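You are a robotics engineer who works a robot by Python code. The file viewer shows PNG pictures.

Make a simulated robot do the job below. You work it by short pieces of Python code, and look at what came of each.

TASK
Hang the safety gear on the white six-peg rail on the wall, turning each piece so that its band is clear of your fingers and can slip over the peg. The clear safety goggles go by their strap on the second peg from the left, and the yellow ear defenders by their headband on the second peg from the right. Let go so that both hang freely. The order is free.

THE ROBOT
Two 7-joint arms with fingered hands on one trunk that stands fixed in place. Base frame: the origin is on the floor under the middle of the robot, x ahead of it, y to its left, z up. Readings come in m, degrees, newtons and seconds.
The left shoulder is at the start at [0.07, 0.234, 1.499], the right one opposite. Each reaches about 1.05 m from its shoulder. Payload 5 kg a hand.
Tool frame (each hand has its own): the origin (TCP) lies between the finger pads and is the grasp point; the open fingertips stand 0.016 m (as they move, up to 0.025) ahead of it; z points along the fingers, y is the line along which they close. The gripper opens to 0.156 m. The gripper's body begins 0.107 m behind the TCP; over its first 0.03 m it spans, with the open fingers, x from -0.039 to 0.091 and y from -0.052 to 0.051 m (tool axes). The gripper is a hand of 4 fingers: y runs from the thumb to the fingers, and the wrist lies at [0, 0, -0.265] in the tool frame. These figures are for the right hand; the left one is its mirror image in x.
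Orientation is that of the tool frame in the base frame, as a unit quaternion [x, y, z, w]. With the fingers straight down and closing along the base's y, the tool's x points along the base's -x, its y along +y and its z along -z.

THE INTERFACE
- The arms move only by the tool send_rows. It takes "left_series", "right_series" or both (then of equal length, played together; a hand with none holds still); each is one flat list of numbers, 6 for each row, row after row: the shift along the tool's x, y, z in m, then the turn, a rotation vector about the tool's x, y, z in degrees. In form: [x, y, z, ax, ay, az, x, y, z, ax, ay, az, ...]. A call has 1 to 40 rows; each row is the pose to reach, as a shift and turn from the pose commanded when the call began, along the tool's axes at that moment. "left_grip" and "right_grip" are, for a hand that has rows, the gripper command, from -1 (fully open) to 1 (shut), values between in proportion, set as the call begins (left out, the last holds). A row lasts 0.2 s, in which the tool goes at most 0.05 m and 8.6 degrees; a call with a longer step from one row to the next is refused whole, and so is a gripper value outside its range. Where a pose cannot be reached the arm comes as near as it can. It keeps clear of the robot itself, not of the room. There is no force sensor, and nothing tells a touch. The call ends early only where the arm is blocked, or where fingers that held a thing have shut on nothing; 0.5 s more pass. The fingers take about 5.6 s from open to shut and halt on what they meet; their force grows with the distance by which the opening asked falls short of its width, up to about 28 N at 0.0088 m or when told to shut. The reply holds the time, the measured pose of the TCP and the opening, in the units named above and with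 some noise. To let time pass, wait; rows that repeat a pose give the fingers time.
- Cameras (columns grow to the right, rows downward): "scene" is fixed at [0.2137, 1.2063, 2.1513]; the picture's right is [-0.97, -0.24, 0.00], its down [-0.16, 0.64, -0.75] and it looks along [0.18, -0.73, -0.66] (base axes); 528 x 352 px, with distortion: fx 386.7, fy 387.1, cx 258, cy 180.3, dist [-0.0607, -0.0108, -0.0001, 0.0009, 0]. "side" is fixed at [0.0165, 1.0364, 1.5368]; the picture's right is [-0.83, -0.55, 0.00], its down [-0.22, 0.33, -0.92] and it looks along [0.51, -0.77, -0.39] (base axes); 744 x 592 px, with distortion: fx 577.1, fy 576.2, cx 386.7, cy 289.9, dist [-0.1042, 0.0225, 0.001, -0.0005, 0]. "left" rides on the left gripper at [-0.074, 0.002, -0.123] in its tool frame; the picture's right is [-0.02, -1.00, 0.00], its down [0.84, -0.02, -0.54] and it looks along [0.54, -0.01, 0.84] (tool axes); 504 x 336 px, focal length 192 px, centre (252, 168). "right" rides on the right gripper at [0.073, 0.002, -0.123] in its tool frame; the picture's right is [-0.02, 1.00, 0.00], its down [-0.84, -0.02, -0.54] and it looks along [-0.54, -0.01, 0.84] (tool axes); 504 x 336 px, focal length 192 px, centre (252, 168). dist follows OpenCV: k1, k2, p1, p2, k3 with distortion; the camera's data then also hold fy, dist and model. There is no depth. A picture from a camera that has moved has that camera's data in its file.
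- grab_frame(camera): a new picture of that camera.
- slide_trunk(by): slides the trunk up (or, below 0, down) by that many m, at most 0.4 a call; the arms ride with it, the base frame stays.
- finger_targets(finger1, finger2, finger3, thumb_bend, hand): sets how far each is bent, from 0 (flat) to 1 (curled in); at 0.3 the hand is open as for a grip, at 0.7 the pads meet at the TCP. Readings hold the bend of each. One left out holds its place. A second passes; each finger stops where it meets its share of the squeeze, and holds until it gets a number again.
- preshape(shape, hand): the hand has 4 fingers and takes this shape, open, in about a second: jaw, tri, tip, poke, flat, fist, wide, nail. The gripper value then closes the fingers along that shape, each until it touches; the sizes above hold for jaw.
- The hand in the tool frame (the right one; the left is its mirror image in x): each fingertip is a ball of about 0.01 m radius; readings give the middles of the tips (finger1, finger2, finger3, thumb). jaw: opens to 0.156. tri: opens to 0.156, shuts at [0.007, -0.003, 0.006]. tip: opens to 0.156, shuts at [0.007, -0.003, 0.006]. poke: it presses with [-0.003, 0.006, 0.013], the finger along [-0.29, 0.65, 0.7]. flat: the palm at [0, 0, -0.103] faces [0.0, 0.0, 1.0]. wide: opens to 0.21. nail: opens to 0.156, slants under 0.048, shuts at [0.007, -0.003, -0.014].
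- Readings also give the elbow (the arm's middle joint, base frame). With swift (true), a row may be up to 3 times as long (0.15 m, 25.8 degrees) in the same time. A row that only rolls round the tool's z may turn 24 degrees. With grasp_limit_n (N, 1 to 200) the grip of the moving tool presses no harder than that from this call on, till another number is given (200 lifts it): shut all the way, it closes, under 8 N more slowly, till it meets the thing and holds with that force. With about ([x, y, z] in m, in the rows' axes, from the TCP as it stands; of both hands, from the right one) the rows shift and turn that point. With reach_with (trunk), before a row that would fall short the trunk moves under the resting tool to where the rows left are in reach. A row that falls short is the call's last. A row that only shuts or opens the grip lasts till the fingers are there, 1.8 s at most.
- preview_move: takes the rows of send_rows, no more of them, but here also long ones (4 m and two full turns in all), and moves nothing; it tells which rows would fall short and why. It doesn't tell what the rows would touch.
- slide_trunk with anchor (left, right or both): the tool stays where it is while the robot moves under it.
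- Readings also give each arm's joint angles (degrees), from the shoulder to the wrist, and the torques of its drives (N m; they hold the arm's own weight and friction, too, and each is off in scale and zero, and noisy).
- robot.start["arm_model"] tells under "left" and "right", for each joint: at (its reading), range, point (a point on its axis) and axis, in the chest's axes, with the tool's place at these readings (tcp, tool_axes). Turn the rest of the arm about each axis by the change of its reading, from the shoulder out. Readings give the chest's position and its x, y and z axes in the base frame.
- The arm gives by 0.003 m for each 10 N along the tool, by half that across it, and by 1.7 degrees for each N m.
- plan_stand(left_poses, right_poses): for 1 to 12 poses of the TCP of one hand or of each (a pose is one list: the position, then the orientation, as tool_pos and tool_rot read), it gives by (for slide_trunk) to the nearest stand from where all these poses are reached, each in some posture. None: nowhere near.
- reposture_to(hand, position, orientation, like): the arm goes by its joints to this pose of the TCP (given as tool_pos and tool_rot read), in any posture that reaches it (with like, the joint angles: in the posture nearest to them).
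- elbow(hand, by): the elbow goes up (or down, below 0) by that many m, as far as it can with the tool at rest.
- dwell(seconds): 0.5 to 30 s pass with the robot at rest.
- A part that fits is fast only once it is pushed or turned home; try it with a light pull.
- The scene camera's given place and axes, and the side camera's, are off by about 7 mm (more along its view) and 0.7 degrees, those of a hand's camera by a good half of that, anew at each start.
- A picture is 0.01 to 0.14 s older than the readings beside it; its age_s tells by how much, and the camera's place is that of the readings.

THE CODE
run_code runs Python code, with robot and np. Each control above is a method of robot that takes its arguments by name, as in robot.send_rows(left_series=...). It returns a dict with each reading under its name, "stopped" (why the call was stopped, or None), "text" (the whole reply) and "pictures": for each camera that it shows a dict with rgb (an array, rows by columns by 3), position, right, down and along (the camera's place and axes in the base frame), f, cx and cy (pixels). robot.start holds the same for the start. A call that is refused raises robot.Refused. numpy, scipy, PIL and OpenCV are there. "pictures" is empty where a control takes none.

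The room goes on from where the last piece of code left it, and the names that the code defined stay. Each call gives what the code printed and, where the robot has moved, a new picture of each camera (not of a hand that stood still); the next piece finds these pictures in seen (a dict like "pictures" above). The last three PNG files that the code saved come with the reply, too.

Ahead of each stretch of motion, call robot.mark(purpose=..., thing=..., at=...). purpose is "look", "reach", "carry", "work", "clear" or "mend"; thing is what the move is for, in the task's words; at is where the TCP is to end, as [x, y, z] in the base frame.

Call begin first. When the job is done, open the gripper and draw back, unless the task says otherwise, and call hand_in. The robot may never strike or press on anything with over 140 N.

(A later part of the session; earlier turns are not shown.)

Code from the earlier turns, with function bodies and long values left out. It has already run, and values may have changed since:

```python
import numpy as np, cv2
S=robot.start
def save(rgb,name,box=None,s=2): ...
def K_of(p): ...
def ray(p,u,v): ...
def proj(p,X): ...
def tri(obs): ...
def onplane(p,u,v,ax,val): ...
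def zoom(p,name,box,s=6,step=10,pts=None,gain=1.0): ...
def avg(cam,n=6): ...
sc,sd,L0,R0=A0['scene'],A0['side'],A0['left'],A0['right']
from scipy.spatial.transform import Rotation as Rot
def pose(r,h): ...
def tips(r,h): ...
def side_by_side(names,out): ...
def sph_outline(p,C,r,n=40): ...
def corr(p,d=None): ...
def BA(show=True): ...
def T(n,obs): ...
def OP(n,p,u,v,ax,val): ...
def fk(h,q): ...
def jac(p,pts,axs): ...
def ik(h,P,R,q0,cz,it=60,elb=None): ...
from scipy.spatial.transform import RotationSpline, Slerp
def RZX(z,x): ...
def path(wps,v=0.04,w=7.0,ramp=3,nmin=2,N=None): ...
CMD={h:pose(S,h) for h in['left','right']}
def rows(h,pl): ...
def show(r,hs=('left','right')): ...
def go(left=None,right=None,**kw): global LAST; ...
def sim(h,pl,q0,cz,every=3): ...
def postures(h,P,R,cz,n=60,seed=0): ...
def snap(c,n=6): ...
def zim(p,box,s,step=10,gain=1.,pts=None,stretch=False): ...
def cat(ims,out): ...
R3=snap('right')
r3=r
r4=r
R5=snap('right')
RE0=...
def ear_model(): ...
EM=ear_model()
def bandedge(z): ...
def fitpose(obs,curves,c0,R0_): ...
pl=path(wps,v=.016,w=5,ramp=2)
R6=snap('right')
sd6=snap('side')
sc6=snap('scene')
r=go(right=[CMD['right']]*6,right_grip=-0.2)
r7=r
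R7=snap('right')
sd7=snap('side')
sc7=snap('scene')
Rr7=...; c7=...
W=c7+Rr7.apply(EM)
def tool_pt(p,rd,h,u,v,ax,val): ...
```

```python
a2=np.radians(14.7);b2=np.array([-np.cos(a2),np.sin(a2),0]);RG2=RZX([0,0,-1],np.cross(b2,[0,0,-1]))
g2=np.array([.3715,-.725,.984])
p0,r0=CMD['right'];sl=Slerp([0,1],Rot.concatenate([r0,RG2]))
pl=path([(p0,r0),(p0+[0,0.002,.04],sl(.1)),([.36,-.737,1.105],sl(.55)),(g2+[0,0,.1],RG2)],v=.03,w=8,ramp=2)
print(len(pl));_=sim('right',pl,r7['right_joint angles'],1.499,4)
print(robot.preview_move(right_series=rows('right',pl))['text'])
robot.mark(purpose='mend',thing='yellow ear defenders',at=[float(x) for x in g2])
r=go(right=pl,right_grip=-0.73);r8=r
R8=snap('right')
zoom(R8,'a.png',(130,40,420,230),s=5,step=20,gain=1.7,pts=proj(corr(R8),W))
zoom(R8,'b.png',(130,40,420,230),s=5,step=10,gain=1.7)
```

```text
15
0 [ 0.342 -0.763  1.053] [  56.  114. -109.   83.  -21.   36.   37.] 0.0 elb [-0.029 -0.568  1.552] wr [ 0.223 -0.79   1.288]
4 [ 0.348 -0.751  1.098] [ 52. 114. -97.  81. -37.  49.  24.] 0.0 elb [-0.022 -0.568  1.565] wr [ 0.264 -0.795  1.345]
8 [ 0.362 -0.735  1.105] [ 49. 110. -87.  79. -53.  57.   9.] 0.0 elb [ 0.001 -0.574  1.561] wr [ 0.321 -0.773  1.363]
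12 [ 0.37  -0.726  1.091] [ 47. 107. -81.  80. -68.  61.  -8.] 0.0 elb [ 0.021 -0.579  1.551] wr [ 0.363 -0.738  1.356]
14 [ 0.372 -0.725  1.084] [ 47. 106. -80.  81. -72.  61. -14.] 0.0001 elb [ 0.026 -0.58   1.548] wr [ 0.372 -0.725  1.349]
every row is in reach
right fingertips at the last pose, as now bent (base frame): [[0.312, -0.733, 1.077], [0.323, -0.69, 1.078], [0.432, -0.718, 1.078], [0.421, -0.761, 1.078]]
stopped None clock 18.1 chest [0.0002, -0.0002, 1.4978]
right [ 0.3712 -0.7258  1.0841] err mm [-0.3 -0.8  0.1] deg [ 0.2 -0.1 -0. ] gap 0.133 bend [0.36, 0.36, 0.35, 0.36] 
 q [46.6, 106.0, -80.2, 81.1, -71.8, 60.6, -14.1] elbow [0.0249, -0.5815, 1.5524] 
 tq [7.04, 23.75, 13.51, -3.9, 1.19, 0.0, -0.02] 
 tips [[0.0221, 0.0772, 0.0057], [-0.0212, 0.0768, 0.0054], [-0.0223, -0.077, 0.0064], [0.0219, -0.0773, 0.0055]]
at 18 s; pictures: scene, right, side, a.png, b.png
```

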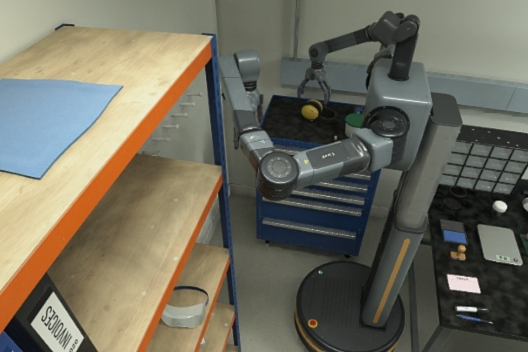

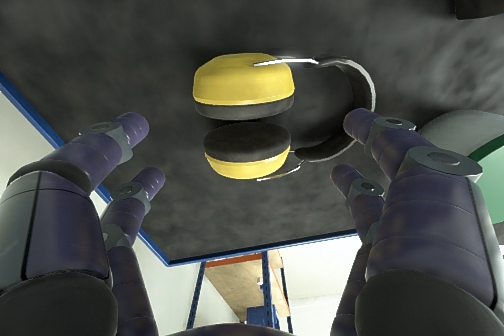

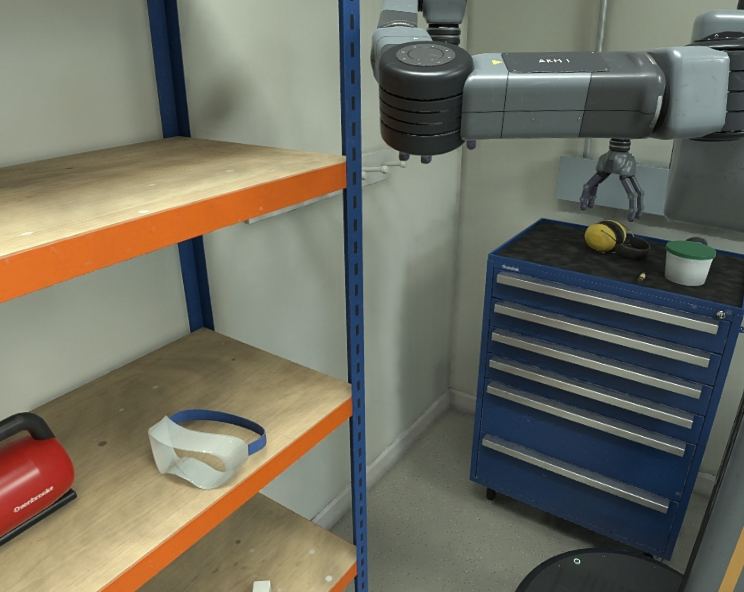

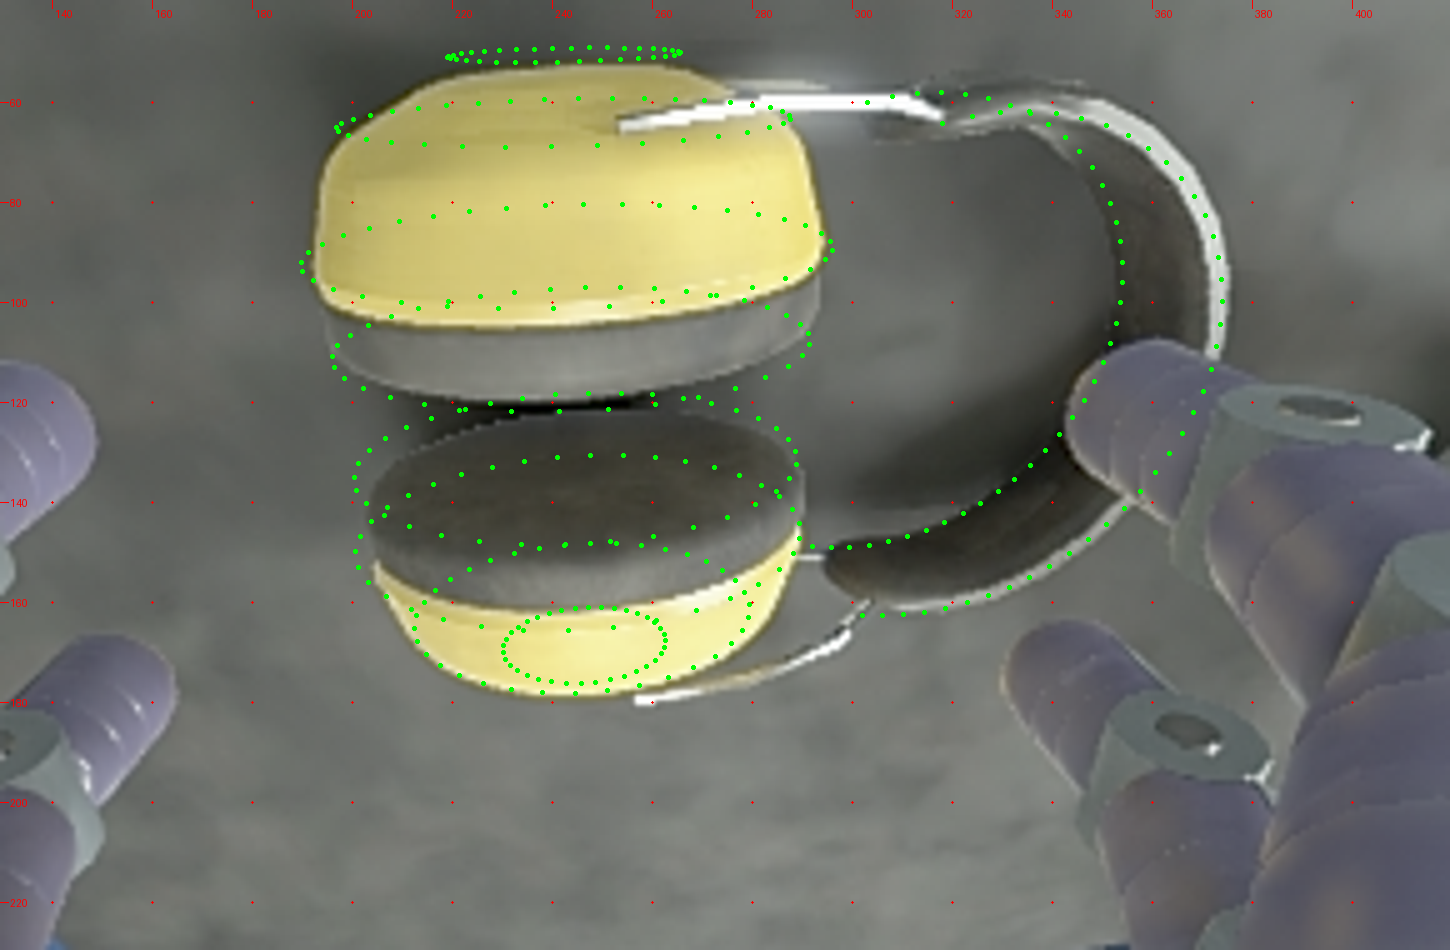

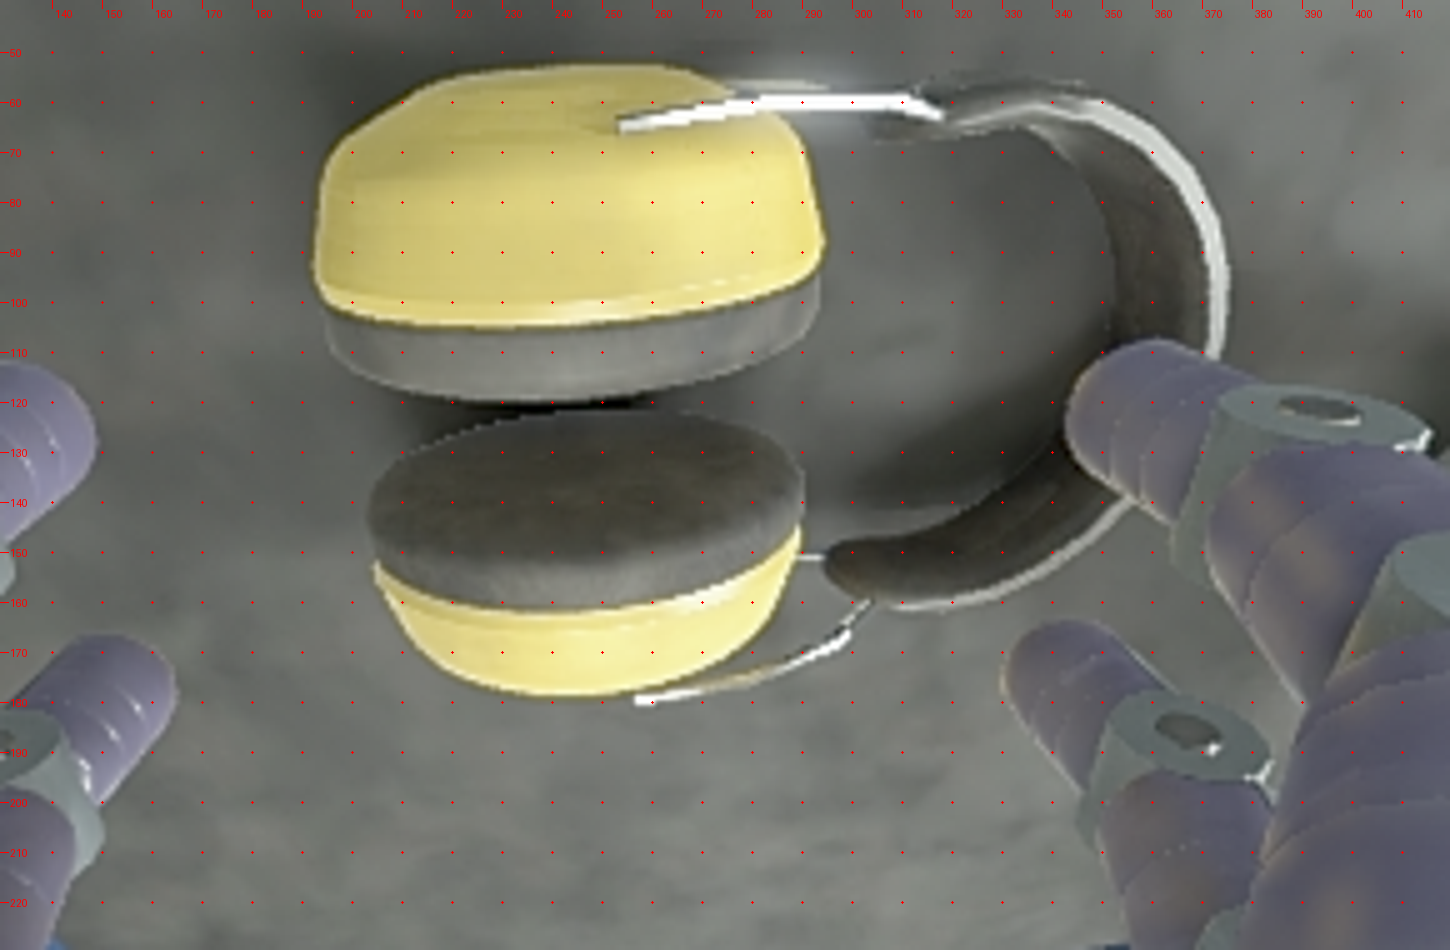

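```python
g2=np.array([.3715,-.7232,.982])
p0,r0=CMD['right']
pl=path([(p0,r0),(g2,RG2)],v=.025,ramp=2)
robot.mark(purpose='reach',thing='yellow ear defenders',at=[float(x) for x in g2])
r=go(right=pl);r9=r;R9=snap('right')
if not r['stopped']:
    r=go(right=[CMD['right']],right_grip=1,grasp_limit_n=14);r10=r
    R10=snap('right');sd10=snap('side')
    zoom(R9,'a.png',(0,0,504,336),s=2.5,step=40,gain=1.7)
    zoom(R10,'b.png',(0,0,504,336),s=2.5,step=40,gain=1.7)
    zoom(sd10,'c.png',(560,170,680,275),s=8,gain=1.5)
```

```text
stopped None clock 19.8 chest [0.0001, -0.0003, 1.4978]
right [ 0.3727 -0.7248  0.9838] err mm [ 1.2 -1.6  1.8] deg [0.  0.  0.2] gap 0.133 bend [0.36, 0.36, 0.35, 0.36] 
 q [41.9, 96.9, -85.9, 73.7, -68.8, 50.3, -16.1] elbow [0.0652, -0.5872, 1.5066] 
 tq [8.55, 25.45, 11.46, -3.92, 1.01, -0.06, 0.0] 
 tips [[0.0221, 0.0772, 0.0057], [-0.0212, 0.0768, 0.0054], [-0.0223, -0.077, 0.0064], [0.0219, -0.0773, 0.0055]]
stopped None clock 23.5 chest [0.0004, -0.0007, 1.4978]
right [ 0.3711 -0.7242  0.9822] err mm [-0.4 -1.   0.2] deg [-0.2 -0.1  0.2] gap 0.0735 bend [0.52, 0.55, 0.57, 0.47] 
 q [41.9, 97.1, -85.9, 74.0, -68.9, 50.3, -15.8] elbow [0.0647, -0.5863, 1.5073] 
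 tq [9.15, 26.49, 12.54, -4.41, 1.09, -0.07, -0.02] 
 tips [[0.0228, 0.0439, 0.0071], [-0.0219, 0.0394, 0.0055], [-0.0218, -0.0355, 0.0053], [0.0217, -0.0501, 0.0052]]
at 23 s; pictures: scene, right, side, a.png, b.png, c.png
```

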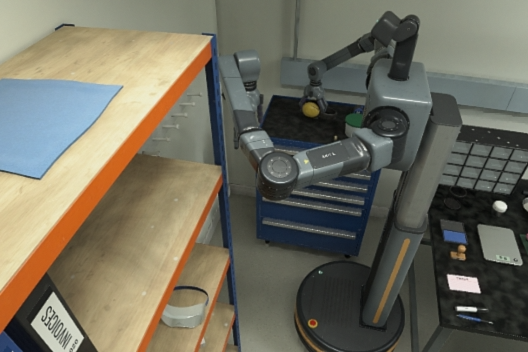

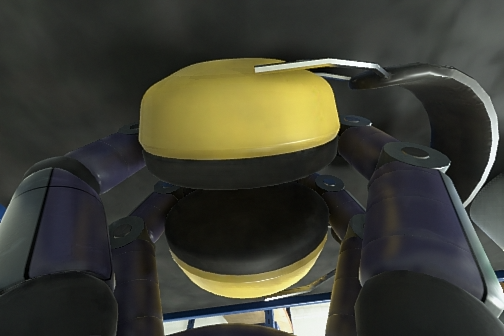

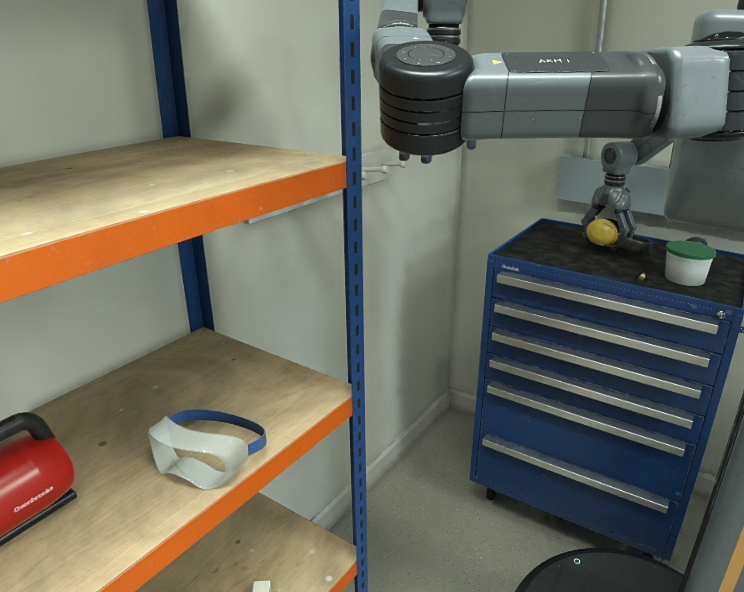

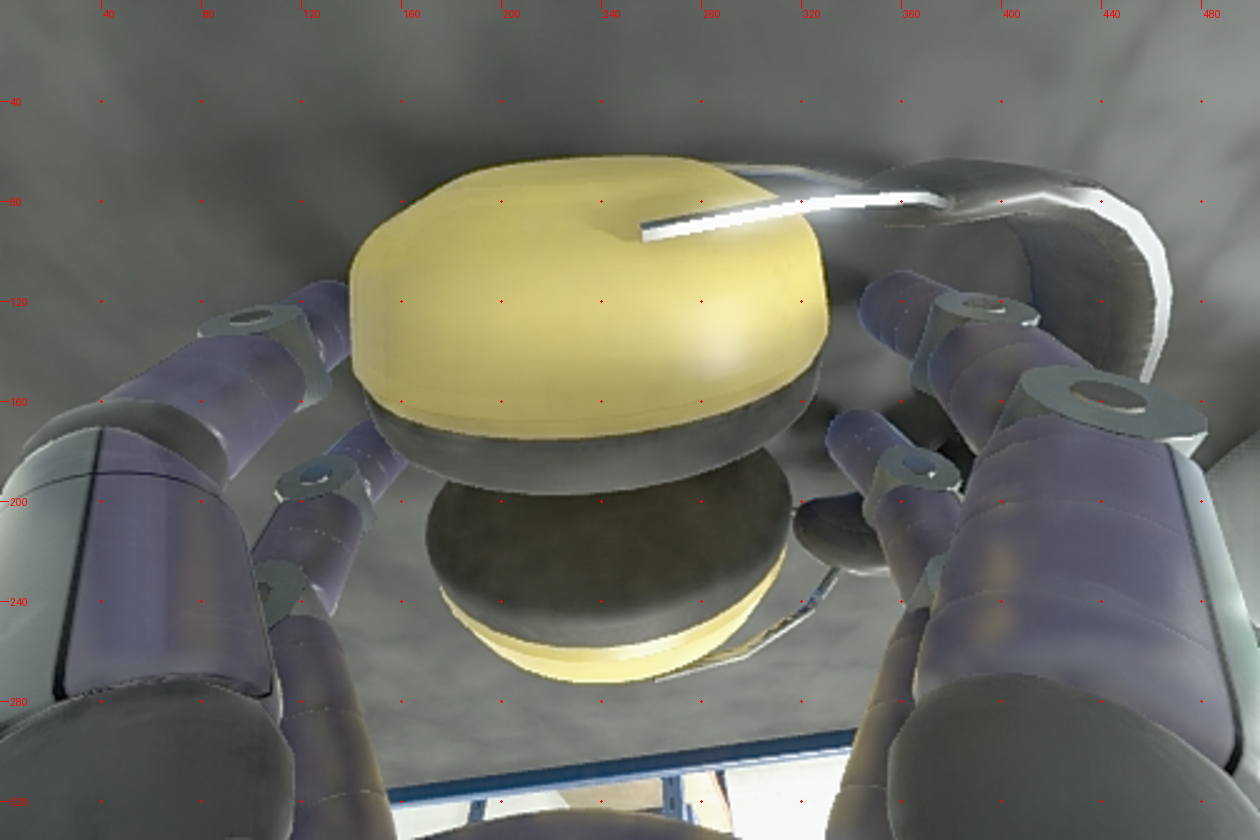

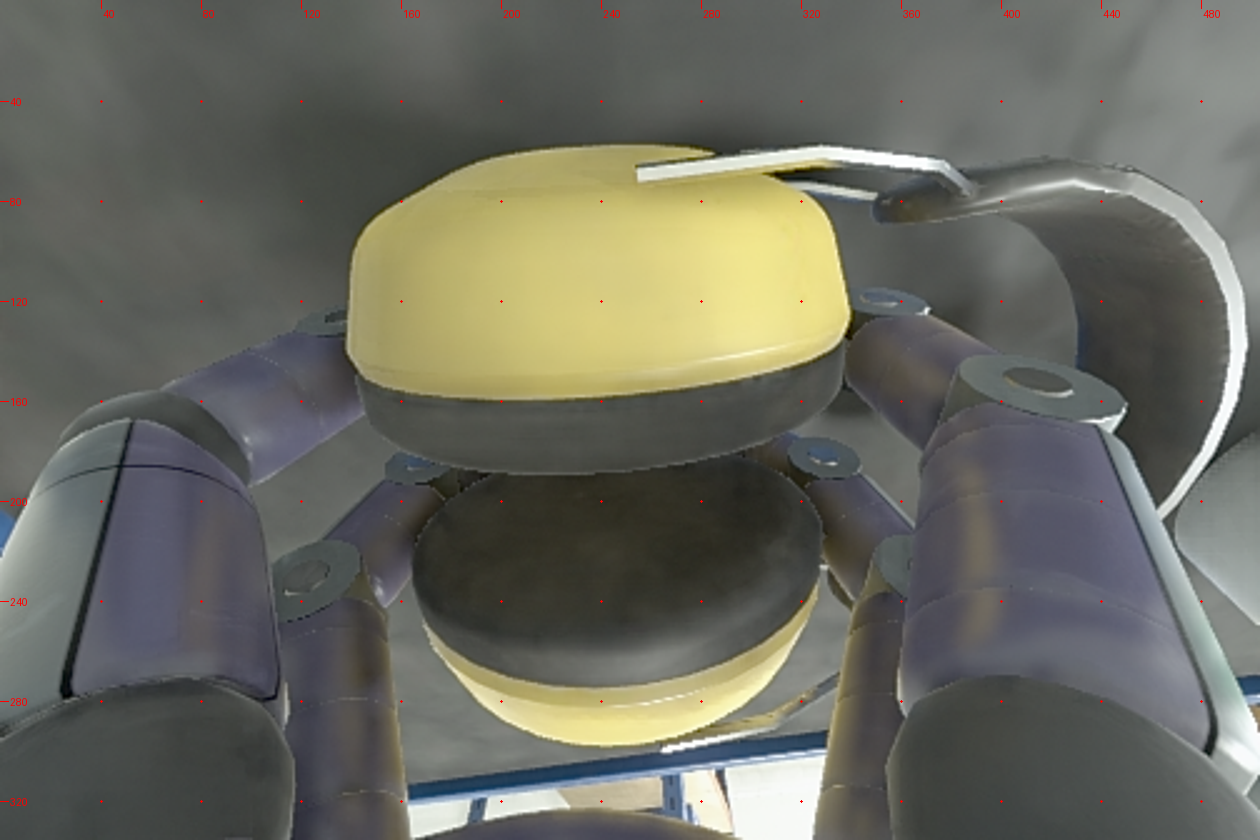

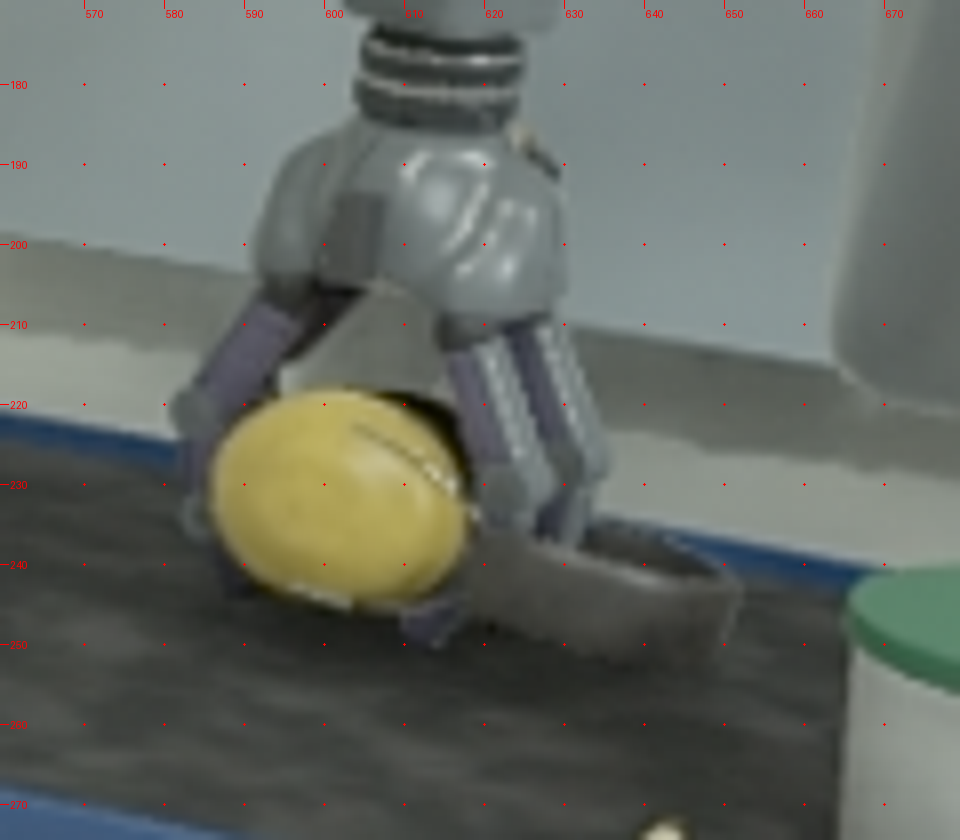

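```python
robot.mark(purpose='carry',thing='yellow ear defenders',at=[.95,-.302,1.085])
p0,r0=CMD['right']
pl=path([(p0,r0),(g2+[0,0,.06],RG2)],v=.016,ramp=2)
r=go(right=pl);r11=r
R11=snap('right');sd11=snap('side');sc11=snap('scene')
zoom(R11,'a.png',(0,0,504,336),s=3,step=20,gain=1.7)
cat([zim(sd11,(560,160,680,270),7,gain=1.5),zim(sc11,(285,65,350,125),10,gain=1.5)],'b.png')
```

```text
stopped None clock 25.4 chest [0.0003, -0.0006, 1.4978]
right [ 0.3723 -0.724   1.0429] err mm [ 0.8 -0.8  0.9] deg [-0.2 -0.1  0.2] gap 0.0735 bend [0.52, 0.55, 0.57, 0.47] 
 q [42.9, 102.8, -81.4, 79.1, -70.7, 55.6, -14.2] elbow [0.0426, -0.5816, 1.5356] 
 tq [8.33, 24.86, 13.31, -4.5, 1.33, 0.05, -0.06] 
 tips [[0.0228, 0.0439, 0.0071], [-0.0219, 0.0394, 0.0055], [-0.0218, -0.0355, 0.0053], [0.0217, -0.0501, 0.0052]]
at 25 s; pictures: scene, right, side, a.png, b.png
```

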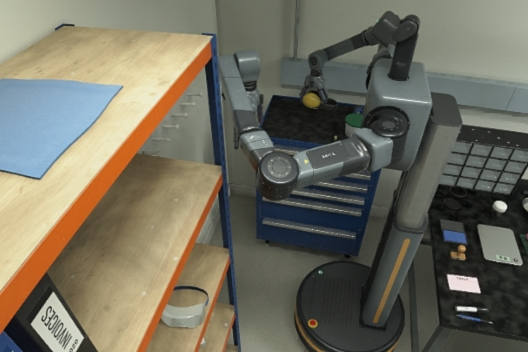

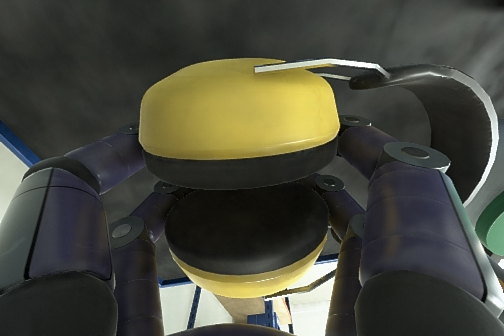

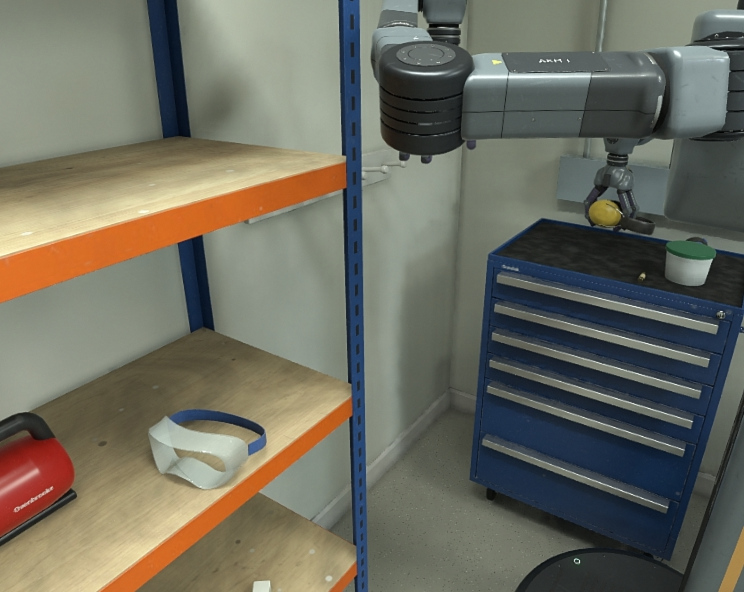

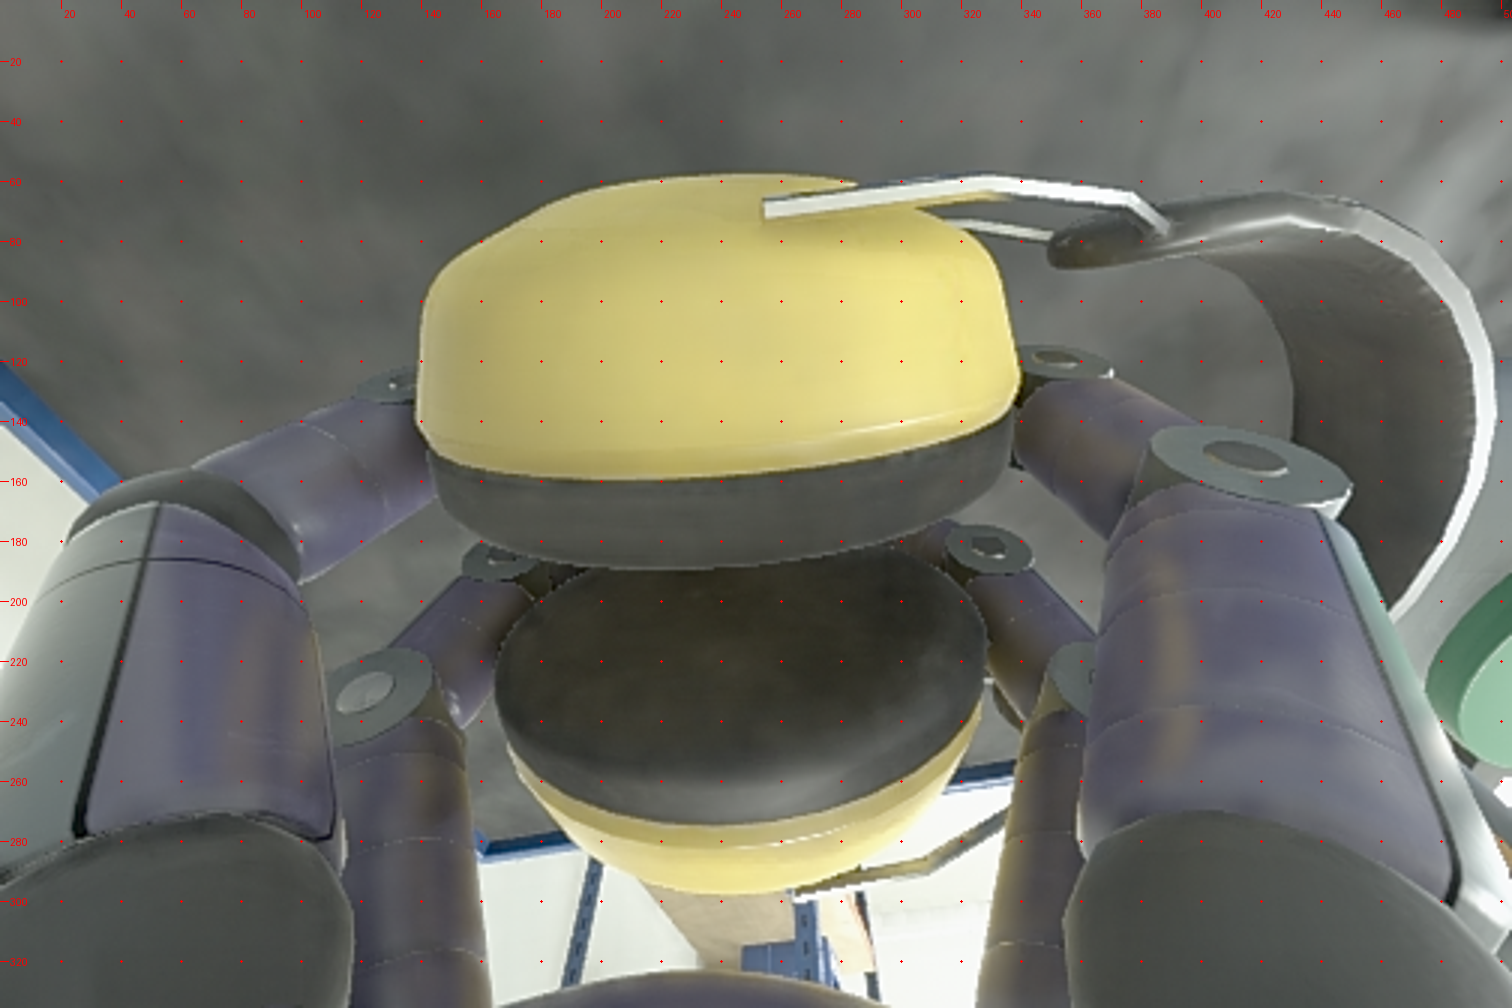

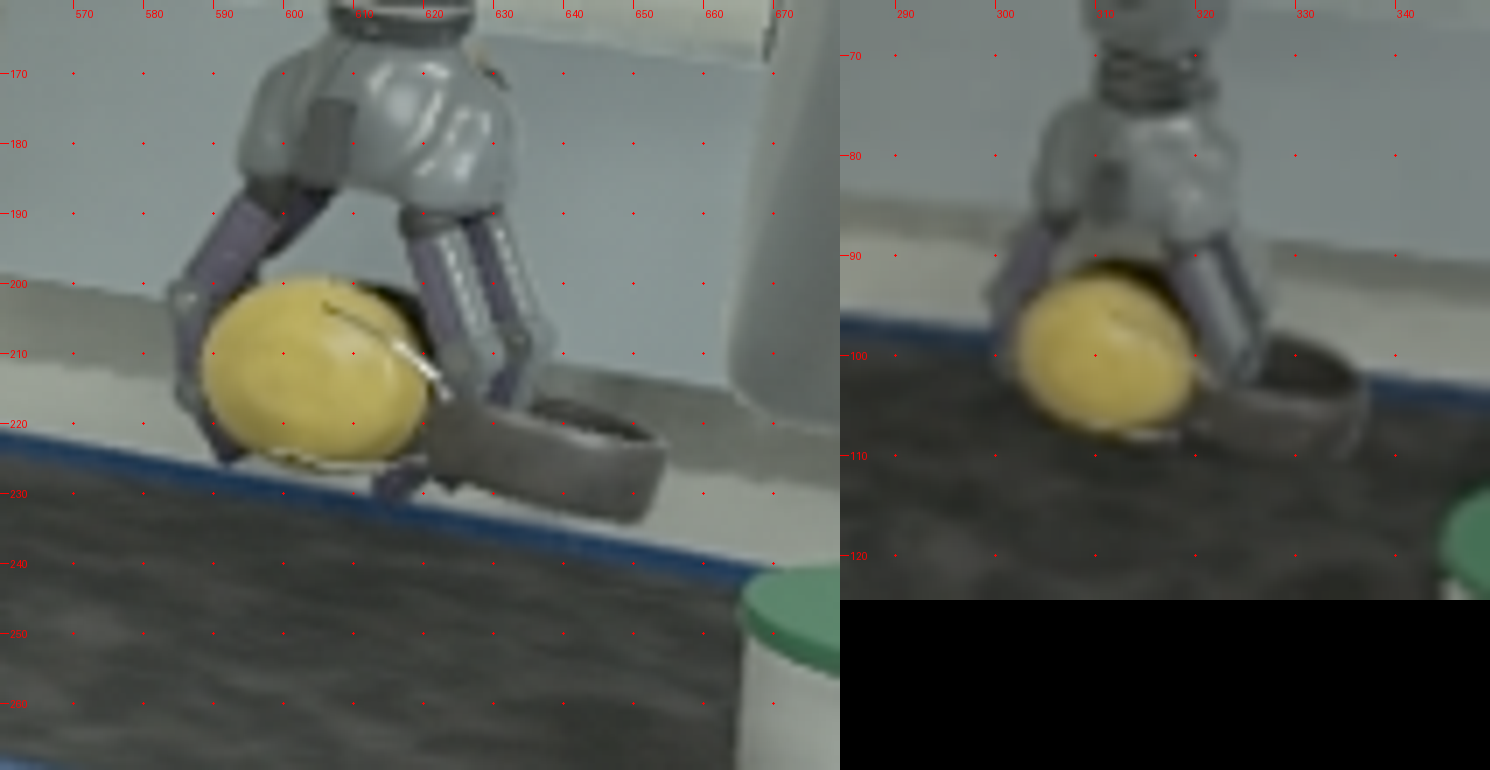

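```python
F=[T('we-',[(R7,235,160),(R8,253.3,64.7),(R9,256.5,92.5)]),T('we+',[(R7,366,111),(R8,256.7,179.7),(R9,262,271.5),(sd7,601,229.7)]),
T('wb-',[(R7,203.5,71),(R8,317.8,62.7),(R9,378,80.5)]),T('wb+',[(R7,360,12),(R8,303.5,159.7),(R9,334,227.5)]),T('wb+low',[(R7,333.5,20),(R8,294.3,151),(R9,317,204)])]
cS=np.array([.3712,-.7238,1.0025]);tl_=np.radians(9)
RS=RZX(-b2*np.sin(tl_)+np.array([0,0,-np.cos(tl_)]),b2*np.cos(tl_)+np.array([0,0,-np.sin(tl_)]))
FM=RS.inv().apply(np.array(F)-cS);print(FM)
zoom(R9,'b.png',(110,30,504,300),s=3.5,step=20,gain=1.7,pts=proj(corr(R9),cS+RS.apply(EM)))
low_m=FM[4]*[1,-1,1]
c11,Rr11=fitpose([(R11,FM[0],(254,69),2),(R11,FM[1],(264.5,299),2),(R11,FM[2],(387.5,76.5),2),(R11,low_m,(350,78),4),(sd11,FM[1],(605.7,203),.7),(sd11,FM[3],(624.3,217),.7),(sd11,(0,.04,0),(604.3,212.5),1)],
[(R11,bandedge(-.017),[(428,72),(460,81),(485,103),(495,135),(485,175),(466,203)],2),(R11,bandedge(.017),[(420,99),(429,120),(431,140)],3)],cS+[0,0,.07],RS)
P_,R_=pose(r11,'right');cIn=R_.inv().apply(c11-P_);RIn=R_.inv()*Rr11
print('in hand',cIn,RIn.as_matrix().T,'apex',cIn+RIn.apply([.135,0,0]))
W=c11+Rr11.apply(EM)
cat([zim(R11,(120,40,504,310),2.5,20,gain=1.6,pts=proj(corr(R11),W)),zim(sd11,(580,185,660,245),7,gain=1.6,pts=proj(corr(sd11),W))],'a.png')
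```

```text
we- [ 0.3482 -0.7754  1.0361] [0.0009 0.0004 0.0009]
we+ [ 0.3742 -0.6678  1.0344] [0.0017 0.0007 0.0022 0.0009]
wb- [ 0.2938 -0.7592  1.0068] [0.0009 0.001  0.001 ]
wb+ [ 0.3176 -0.6595  1.0053] [0.0014 0.0001 0.0014]
wb+low [ 0.3246 -0.6656  0.9863] [0.0012 0.0022 0.0029]
[[ 0.0037 -0.0558 -0.0346]
 [ 0.0062  0.055  -0.0332]
 [ 0.0644 -0.0539 -0.0145]
 [ 0.0669  0.0486 -0.0134]
 [ 0.0616  0.0445  0.0066]]
res [ 0.2 -0.1 -0.1  0.5 -0.3 -1.3 -0.3  4.3  1.3  0.6 -0.8 -0.2 -1.1  0.9  0.8  0.1  0.4  0.1  0.2  0.1  0.2  0.4  0.1]
in hand [ 0.0008  0.0022 -0.0293] [[-0.0082  0.9924  0.1232]
 [-0.9846  0.0135 -0.1746]
 [-0.1749 -0.1227  0.9769]] apex [-0.0003  0.1361 -0.0127]
at 25 s; pictures: b.png, a.png
```

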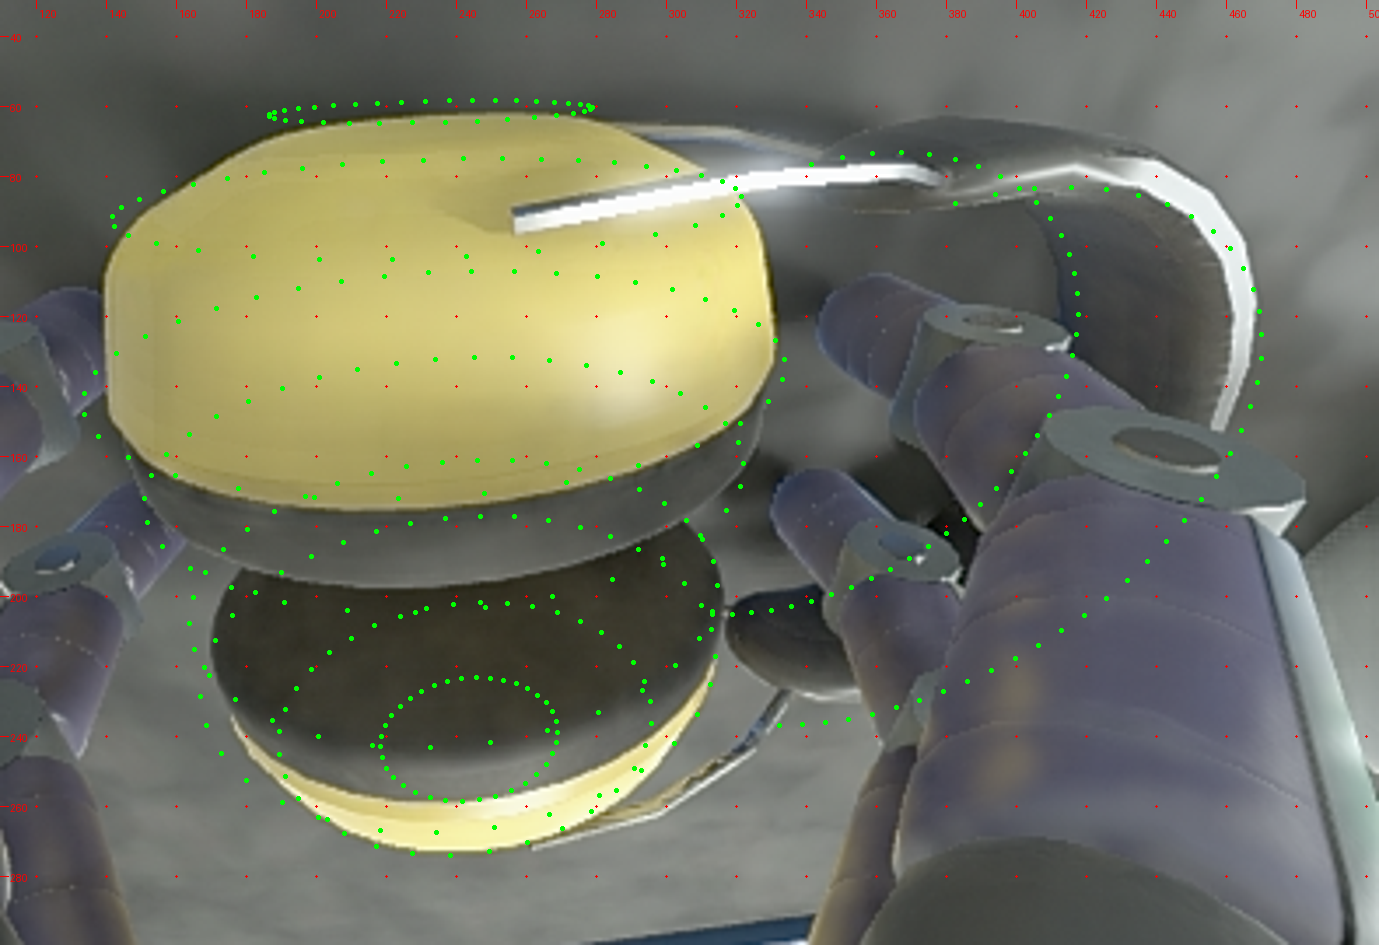

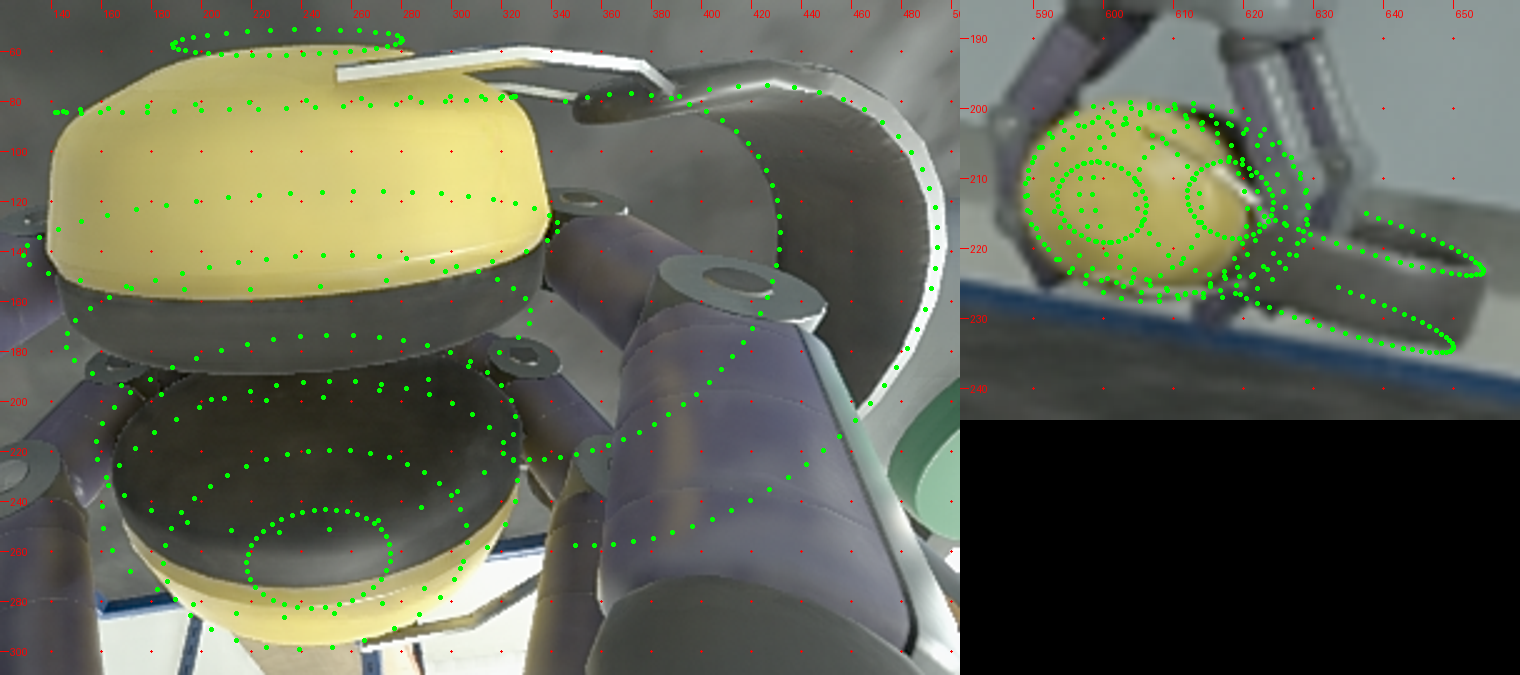

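```python
def RYP(head,pitch):
    h=np.array([np.cos(np.radians(head)),np.sin(np.radians(head)),0]);p=np.radians(pitch)
    z=h*np.sin(p)+np.array([0,0,-np.cos(p)]);y=h*np.cos(p)+np.array([0,0,np.sin(p)])
    return RZX(z,np.cross(y,z))
print(np.degrees((RYP(165.3,0).inv()*RG2).magnitude()))
RH=RYP(10,90)
preH=np.array([.862,-.300,1.102])
p0,r0=CMD['right']
wps=[(p0,r0),([.395,-.69,1.11],RYP(148,5)),([.47,-.59,1.15],RYP(108,27)),([.58,-.47,1.15],RYP(68,54)),([.71,-.355,1.125],RYP(30,79)),([.81,-.303,1.104],RYP(11,89.5)),(preH,RH)]
pl=path(wps,v=.035,w=6.2,ramp=3);print(len(pl))
o=sim('right',pl,r11['right_joint angles'],1.498,3)
def forearm_end(h,q,cz):
    p,R,pts,ax=fk(h,q);d=pts[5]-pts[4];return pts[4]+ax[4]*(d@ax[4])+[0,0,cz]
for (q,pts),(p,R) in list(zip(o,pl))[::3]:
    Wn=p+R.apply(cIn+RIn.apply(EM));print('fe',forearm_end('right',q,1.498),'obj',Wn.min(0),Wn.max(0),'cam',p+R.apply([.091,0,-.12]))
print(robot.preview_move(right_series=rows('right',pl))['text'])
```

```text
3.81666561775622e-14
34
0 [ 0.374 -0.72   1.05 ] [ 43. 103. -80.  79. -71.  57. -12.] 0.0 elb [ 0.041 -0.583  1.537] wr [ 0.375 -0.721  1.314]
3 [ 0.393 -0.693  1.107] [ 44. 103. -72.  81. -75.  69.   7.] 0.0 elb [ 0.042 -0.583  1.541] wr [ 0.411 -0.704  1.371]
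6 [ 0.42  -0.655  1.133] [ 45.  98. -67.  77. -73.  81.  24.] 0.0 elb [ 0.066 -0.586  1.52 ] wr [ 0.454 -0.698  1.392]
9 [ 0.45  -0.616  1.147] [ 46.  91. -64.  71. -68.  89.  39.] 0.0 elb [ 0.094 -0.585  1.494] wr [ 0.49  -0.702  1.394]
12 [ 0.485 -0.572  1.15 ] [ 46.  86. -64.  66. -60.  91.  53.] 0.0 elb [ 0.12  -0.582  1.471] wr [ 0.515 -0.705  1.377]
15 [ 0.524 -0.528  1.15 ] [ 43.  84. -65.  66. -45.  85.  63.] 0.0 elb [ 0.123 -0.58   1.461] wr [ 0.515 -0.703  1.349]
18 [ 0.567 -0.483  1.15 ] [ 38.  86. -66.  73. -28.  70.  69.] 0.0 elb [ 0.114 -0.582  1.462] wr [ 0.502 -0.68   1.314]
21 [ 0.617 -0.434  1.146] [ 33.  87. -68.  84.  -9.  51.  66.] 0.0 elb [ 0.107 -0.582  1.462] wr [ 0.489 -0.628  1.272]
24 [ 0.665 -0.389  1.135] [ 26.  84. -67.  96.  22.  31.  43.] 0.0 elb [ 0.111 -0.58   1.444] wr [ 0.477 -0.556  1.217]
27 [ 0.726 -0.344  1.121] [ 12.  71. -45. 103.  73.  16. -11.] 0.0 elb [ 0.121 -0.557  1.367] wr [ 0.491 -0.458  1.162]
30 [ 0.804 -0.304  1.105] [ 14.  47. -35.  93. 106.  17. -57.] 0.0 elb [ 0.156 -0.478  1.259] wr [ 0.544 -0.356  1.108]
33 [ 0.862 -0.3    1.102] [ 22.  39. -36.  82.  99.  14. -54.] 0.0 elb [ 0.201 -0.438  1.242] wr [ 0.601 -0.346  1.102]
fe [ 0.3434 -0.7806  1.3145] obj [ 0.2367 -0.7865  1.0332] [ 0.4286 -0.6422  1.125 ] cam [ 0.3487 -0.8077  1.1698]
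fe [ 0.3834 -0.7657  1.3701] obj [ 0.2662 -0.7604  1.0905] [ 0.454  -0.5972  1.1819] cam [ 0.3546 -0.7763  1.2266]
fe [ 0.4273 -0.76    1.3849] obj [ 0.3121 -0.7239  1.1158] [ 0.4884 -0.5426  1.208 ] cam [ 0.3688 -0.7364  1.2487]
fe [ 0.4615 -0.762   1.3776] obj [ 0.3629 -0.6818  1.1287] [ 0.518  -0.4957  1.228 ] cam [ 0.3869 -0.6963  1.2577]
fe [ 0.4848 -0.7591  1.3488] obj [ 0.4188 -0.6377  1.1292] [ 0.553  -0.4544  1.2485] cam [ 0.4097 -0.6508  1.2536]
fe [ 0.4821 -0.7467  1.3085] obj [ 0.4571 -0.5983  1.1251] [ 0.5873 -0.423   1.2653] cam [ 0.429  -0.6025  1.2403]
fe [ 0.4669 -0.7093  1.2647] obj [ 0.4956 -0.5594  1.1202] [ 0.6339 -0.3941  1.2784] cam [ 0.4515 -0.5436  1.2244]
fe [ 0.4491 -0.6373  1.2179] obj [ 0.5397 -0.5161  1.1116] [ 0.6818 -0.3611  1.2837] cam [ 0.4825 -0.4717  1.2035]
fe [ 0.4333 -0.5287  1.1732] obj [ 0.587 -0.47   1.095] [ 0.7168 -0.3292  1.2776] cam [ 0.5192 -0.3971  1.1723]
fe [ 0.4636 -0.3975  1.1748] obj [ 0.6513 -0.4208  1.0764] [ 0.7562 -0.2903  1.2643] cam [ 0.5796 -0.3139  1.1396]
fe [ 0.5375 -0.3196  1.1647] obj [ 0.7328 -0.3723  1.0558] [ 0.8166 -0.2454  1.245 ] cam [ 0.668  -0.2382  1.1059]
fe [ 0.5944 -0.3063  1.1567] obj [ 0.7918 -0.3676  1.053 ] [ 0.8742 -0.241   1.2422] cam [ 0.728  -0.2312  1.102 ]
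every row is in reach
right fingertips at the last pose, as now bent (base frame): [[0.863, -0.277, 1.147], [0.87, -0.32, 1.143], [0.87, -0.32, 1.067], [0.862, -0.277, 1.052]]
at 25 s; pictures: scene, side
```

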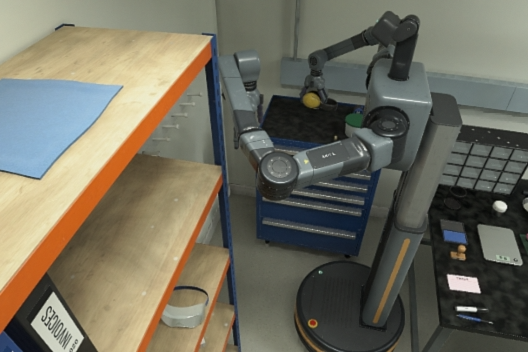

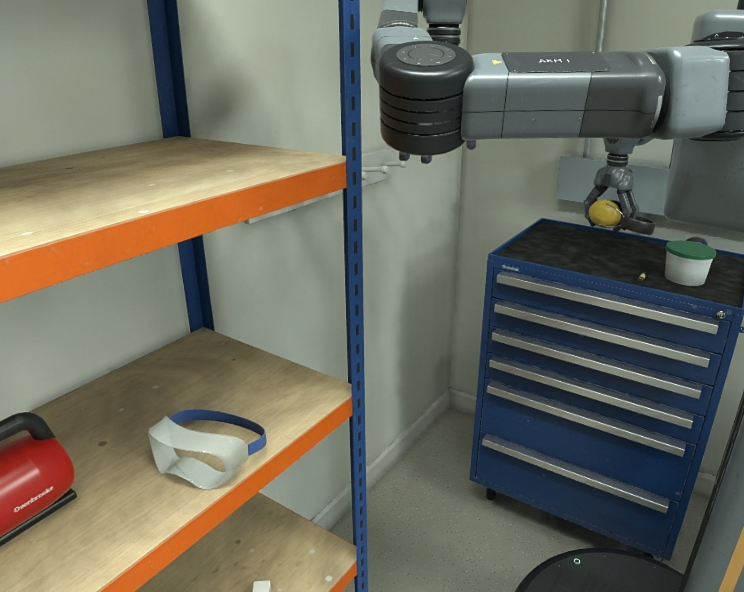

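```python
wps=[(p0,r0),([.39,-.69,1.11],RYP(152,10)),([.46,-.58,1.15],RYP(118,42)),([.575,-.455,1.15],RYP(78,72)),([.71,-.35,1.125],RYP(38,87)),([.81,-.303,1.105],RYP(14,90)),(preH,RH)]
plB=path(wps,v=.035,w=6.2,ramp=3);print(len(plB))
o=sim('right',plB,r11['right_joint angles'],1.498,3)
for (q,pts),(p,R) in list(zip(o,plB))[::3]:
    Wn=p+R.apply(cIn+RIn.apply(EM));print('fe',forearm_end('right',q,1.498),'obj',Wn.min(0),Wn.max(0),'cam',p+R.apply([.091,0,-.12]))
print(robot.preview_move(right_series=rows('right',plB))['text'])
```

```text
34
0 [ 0.373 -0.72   1.05 ] [ 43. 103. -80.  79. -72.  58. -12.] 0.0 elb [ 0.043 -0.583  1.536] wr [ 0.378 -0.721  1.315]
3 [ 0.39  -0.691  1.11 ] [ 44. 100. -70.  77. -76.  77.   4.] 0.0 elb [ 0.057 -0.585  1.527] wr [ 0.43  -0.712  1.37 ]
6 [ 0.414 -0.649  1.134] [ 46.  91. -65.  68. -75.  94.  16.] 0.0 elb [ 0.099 -0.585  1.49 ] wr [ 0.486 -0.719  1.379]
9 [ 0.441 -0.606  1.148] [ 48.  81. -63.  56. -70. 106.  28.] 0.0 elb [ 0.142 -0.576  1.454] wr [ 0.527 -0.732  1.364]
12 [ 0.475 -0.56   1.15 ] [ 48.  73. -62.  47. -60. 110.  40.] 0.0 elb [ 0.176 -0.562  1.423] wr [ 0.55  -0.739  1.33 ]
15 [ 0.513 -0.517  1.15 ] [ 42.  70. -60.  45. -44. 107.  50.] 0.0 elb [ 0.181 -0.553  1.398] wr [ 0.546 -0.741  1.286]
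18 [ 0.557 -0.472  1.15 ] [ 31.  70. -55.  52. -27.  95.  58.] 0.0 elb [ 0.161 -0.555  1.385] wr [ 0.529 -0.718  1.243]
21 [ 0.611 -0.423  1.146] [ 19.  73. -50.  68. -10.  72.  59.] 0.0 elb [ 0.132 -0.562  1.386] wr [ 0.51  -0.659  1.21 ]
24 [ 0.667 -0.379  1.134] [  9.  70. -43.  81.   6.  49.  49.] 0.0 elb [ 0.115 -0.557  1.364] wr [ 0.497 -0.579  1.168]
27 [ 0.73  -0.338  1.121] [  3.  56. -32.  87.  16.  28.  33.] 0.0 elb [ 0.108 -0.513  1.287] wr [ 0.507 -0.48   1.129]
30 [ 0.804 -0.304  1.106] [  4.  27. -17.  84.  15.   9.  13.] 0.0001 elb [ 0.125 -0.384  1.184] wr [ 0.548 -0.371  1.106]
33 [ 0.862 -0.3    1.102] [ 13.  18. -15.  74.  13.   7.   7.] 0.0 elb [ 0.178 -0.334  1.177] wr [ 0.601 -0.346  1.102]
fe [ 0.3458 -0.7812  1.3152] obj [ 0.2366 -0.7863  1.0338] [ 0.4285 -0.6424  1.1256] cam [ 0.35   -0.808   1.1704]
fe [ 0.4019 -0.7735  1.3696] obj [ 0.2649 -0.7585  1.0931] [ 0.4529 -0.5987  1.1845] cam [ 0.3654 -0.7806  1.2278]
fe [ 0.4559 -0.7794  1.3706] obj [ 0.3061 -0.7213  1.1152] [ 0.486  -0.5477  1.2168] cam [ 0.3866 -0.7491  1.2433]
fe [ 0.4932 -0.7875  1.3453] obj [ 0.3524 -0.679   1.1249] [ 0.5155 -0.5048  1.2531] cam [ 0.4062 -0.7161  1.2444]
fe [ 0.5126 -0.7865  1.2985] obj [ 0.4056 -0.6321  1.1227] [ 0.5485 -0.4679  1.2731] cam [ 0.425  -0.6758  1.2323]
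fe [ 0.5073 -0.7741  1.2414] obj [ 0.4512 -0.5856  1.1165] [ 0.5805 -0.4435  1.2855] cam [ 0.4382 -0.632   1.2115]
fe [ 0.4912 -0.7342  1.1889] obj [ 0.4881 -0.5485  1.111 ] [ 0.6183 -0.4173  1.2916] cam [ 0.4539 -0.5735  1.1917]
fe [ 0.4725 -0.658   1.1529] obj [ 0.5367 -0.5053  1.1042] [ 0.6656 -0.3748  1.2896] cam [ 0.4816 -0.4939  1.1752]
fe [ 0.4593 -0.5557  1.1163] obj [ 0.588  -0.4622  1.0886] [ 0.7082 -0.3325  1.2772] cam [ 0.5201 -0.4108  1.1489]
fe [ 0.4752 -0.4325  1.0918] obj [ 0.6539 -0.4172  1.0725] [ 0.7555 -0.2882  1.2616] cam [ 0.5797 -0.3256  1.1246]
fe [ 0.5309 -0.3073  1.091 ] obj [ 0.7316 -0.3747  1.0567] [ 0.8188 -0.2464  1.2458] cam [ 0.6645 -0.2465  1.1057]
fe [ 0.5897 -0.2796  1.0934] obj [ 0.7918 -0.3676  1.053 ] [ 0.8742 -0.241   1.2422] cam [ 0.728  -0.2312  1.102 ]
every row is in reach
right fingertips at the last pose, as now bent (base frame): [[0.863, -0.277, 1.147], [0.87, -0.32, 1.143], [0.87, -0.32, 1.067], [0.862, -0.277, 1.052]]
at 25 s; pictures: scene, side
```

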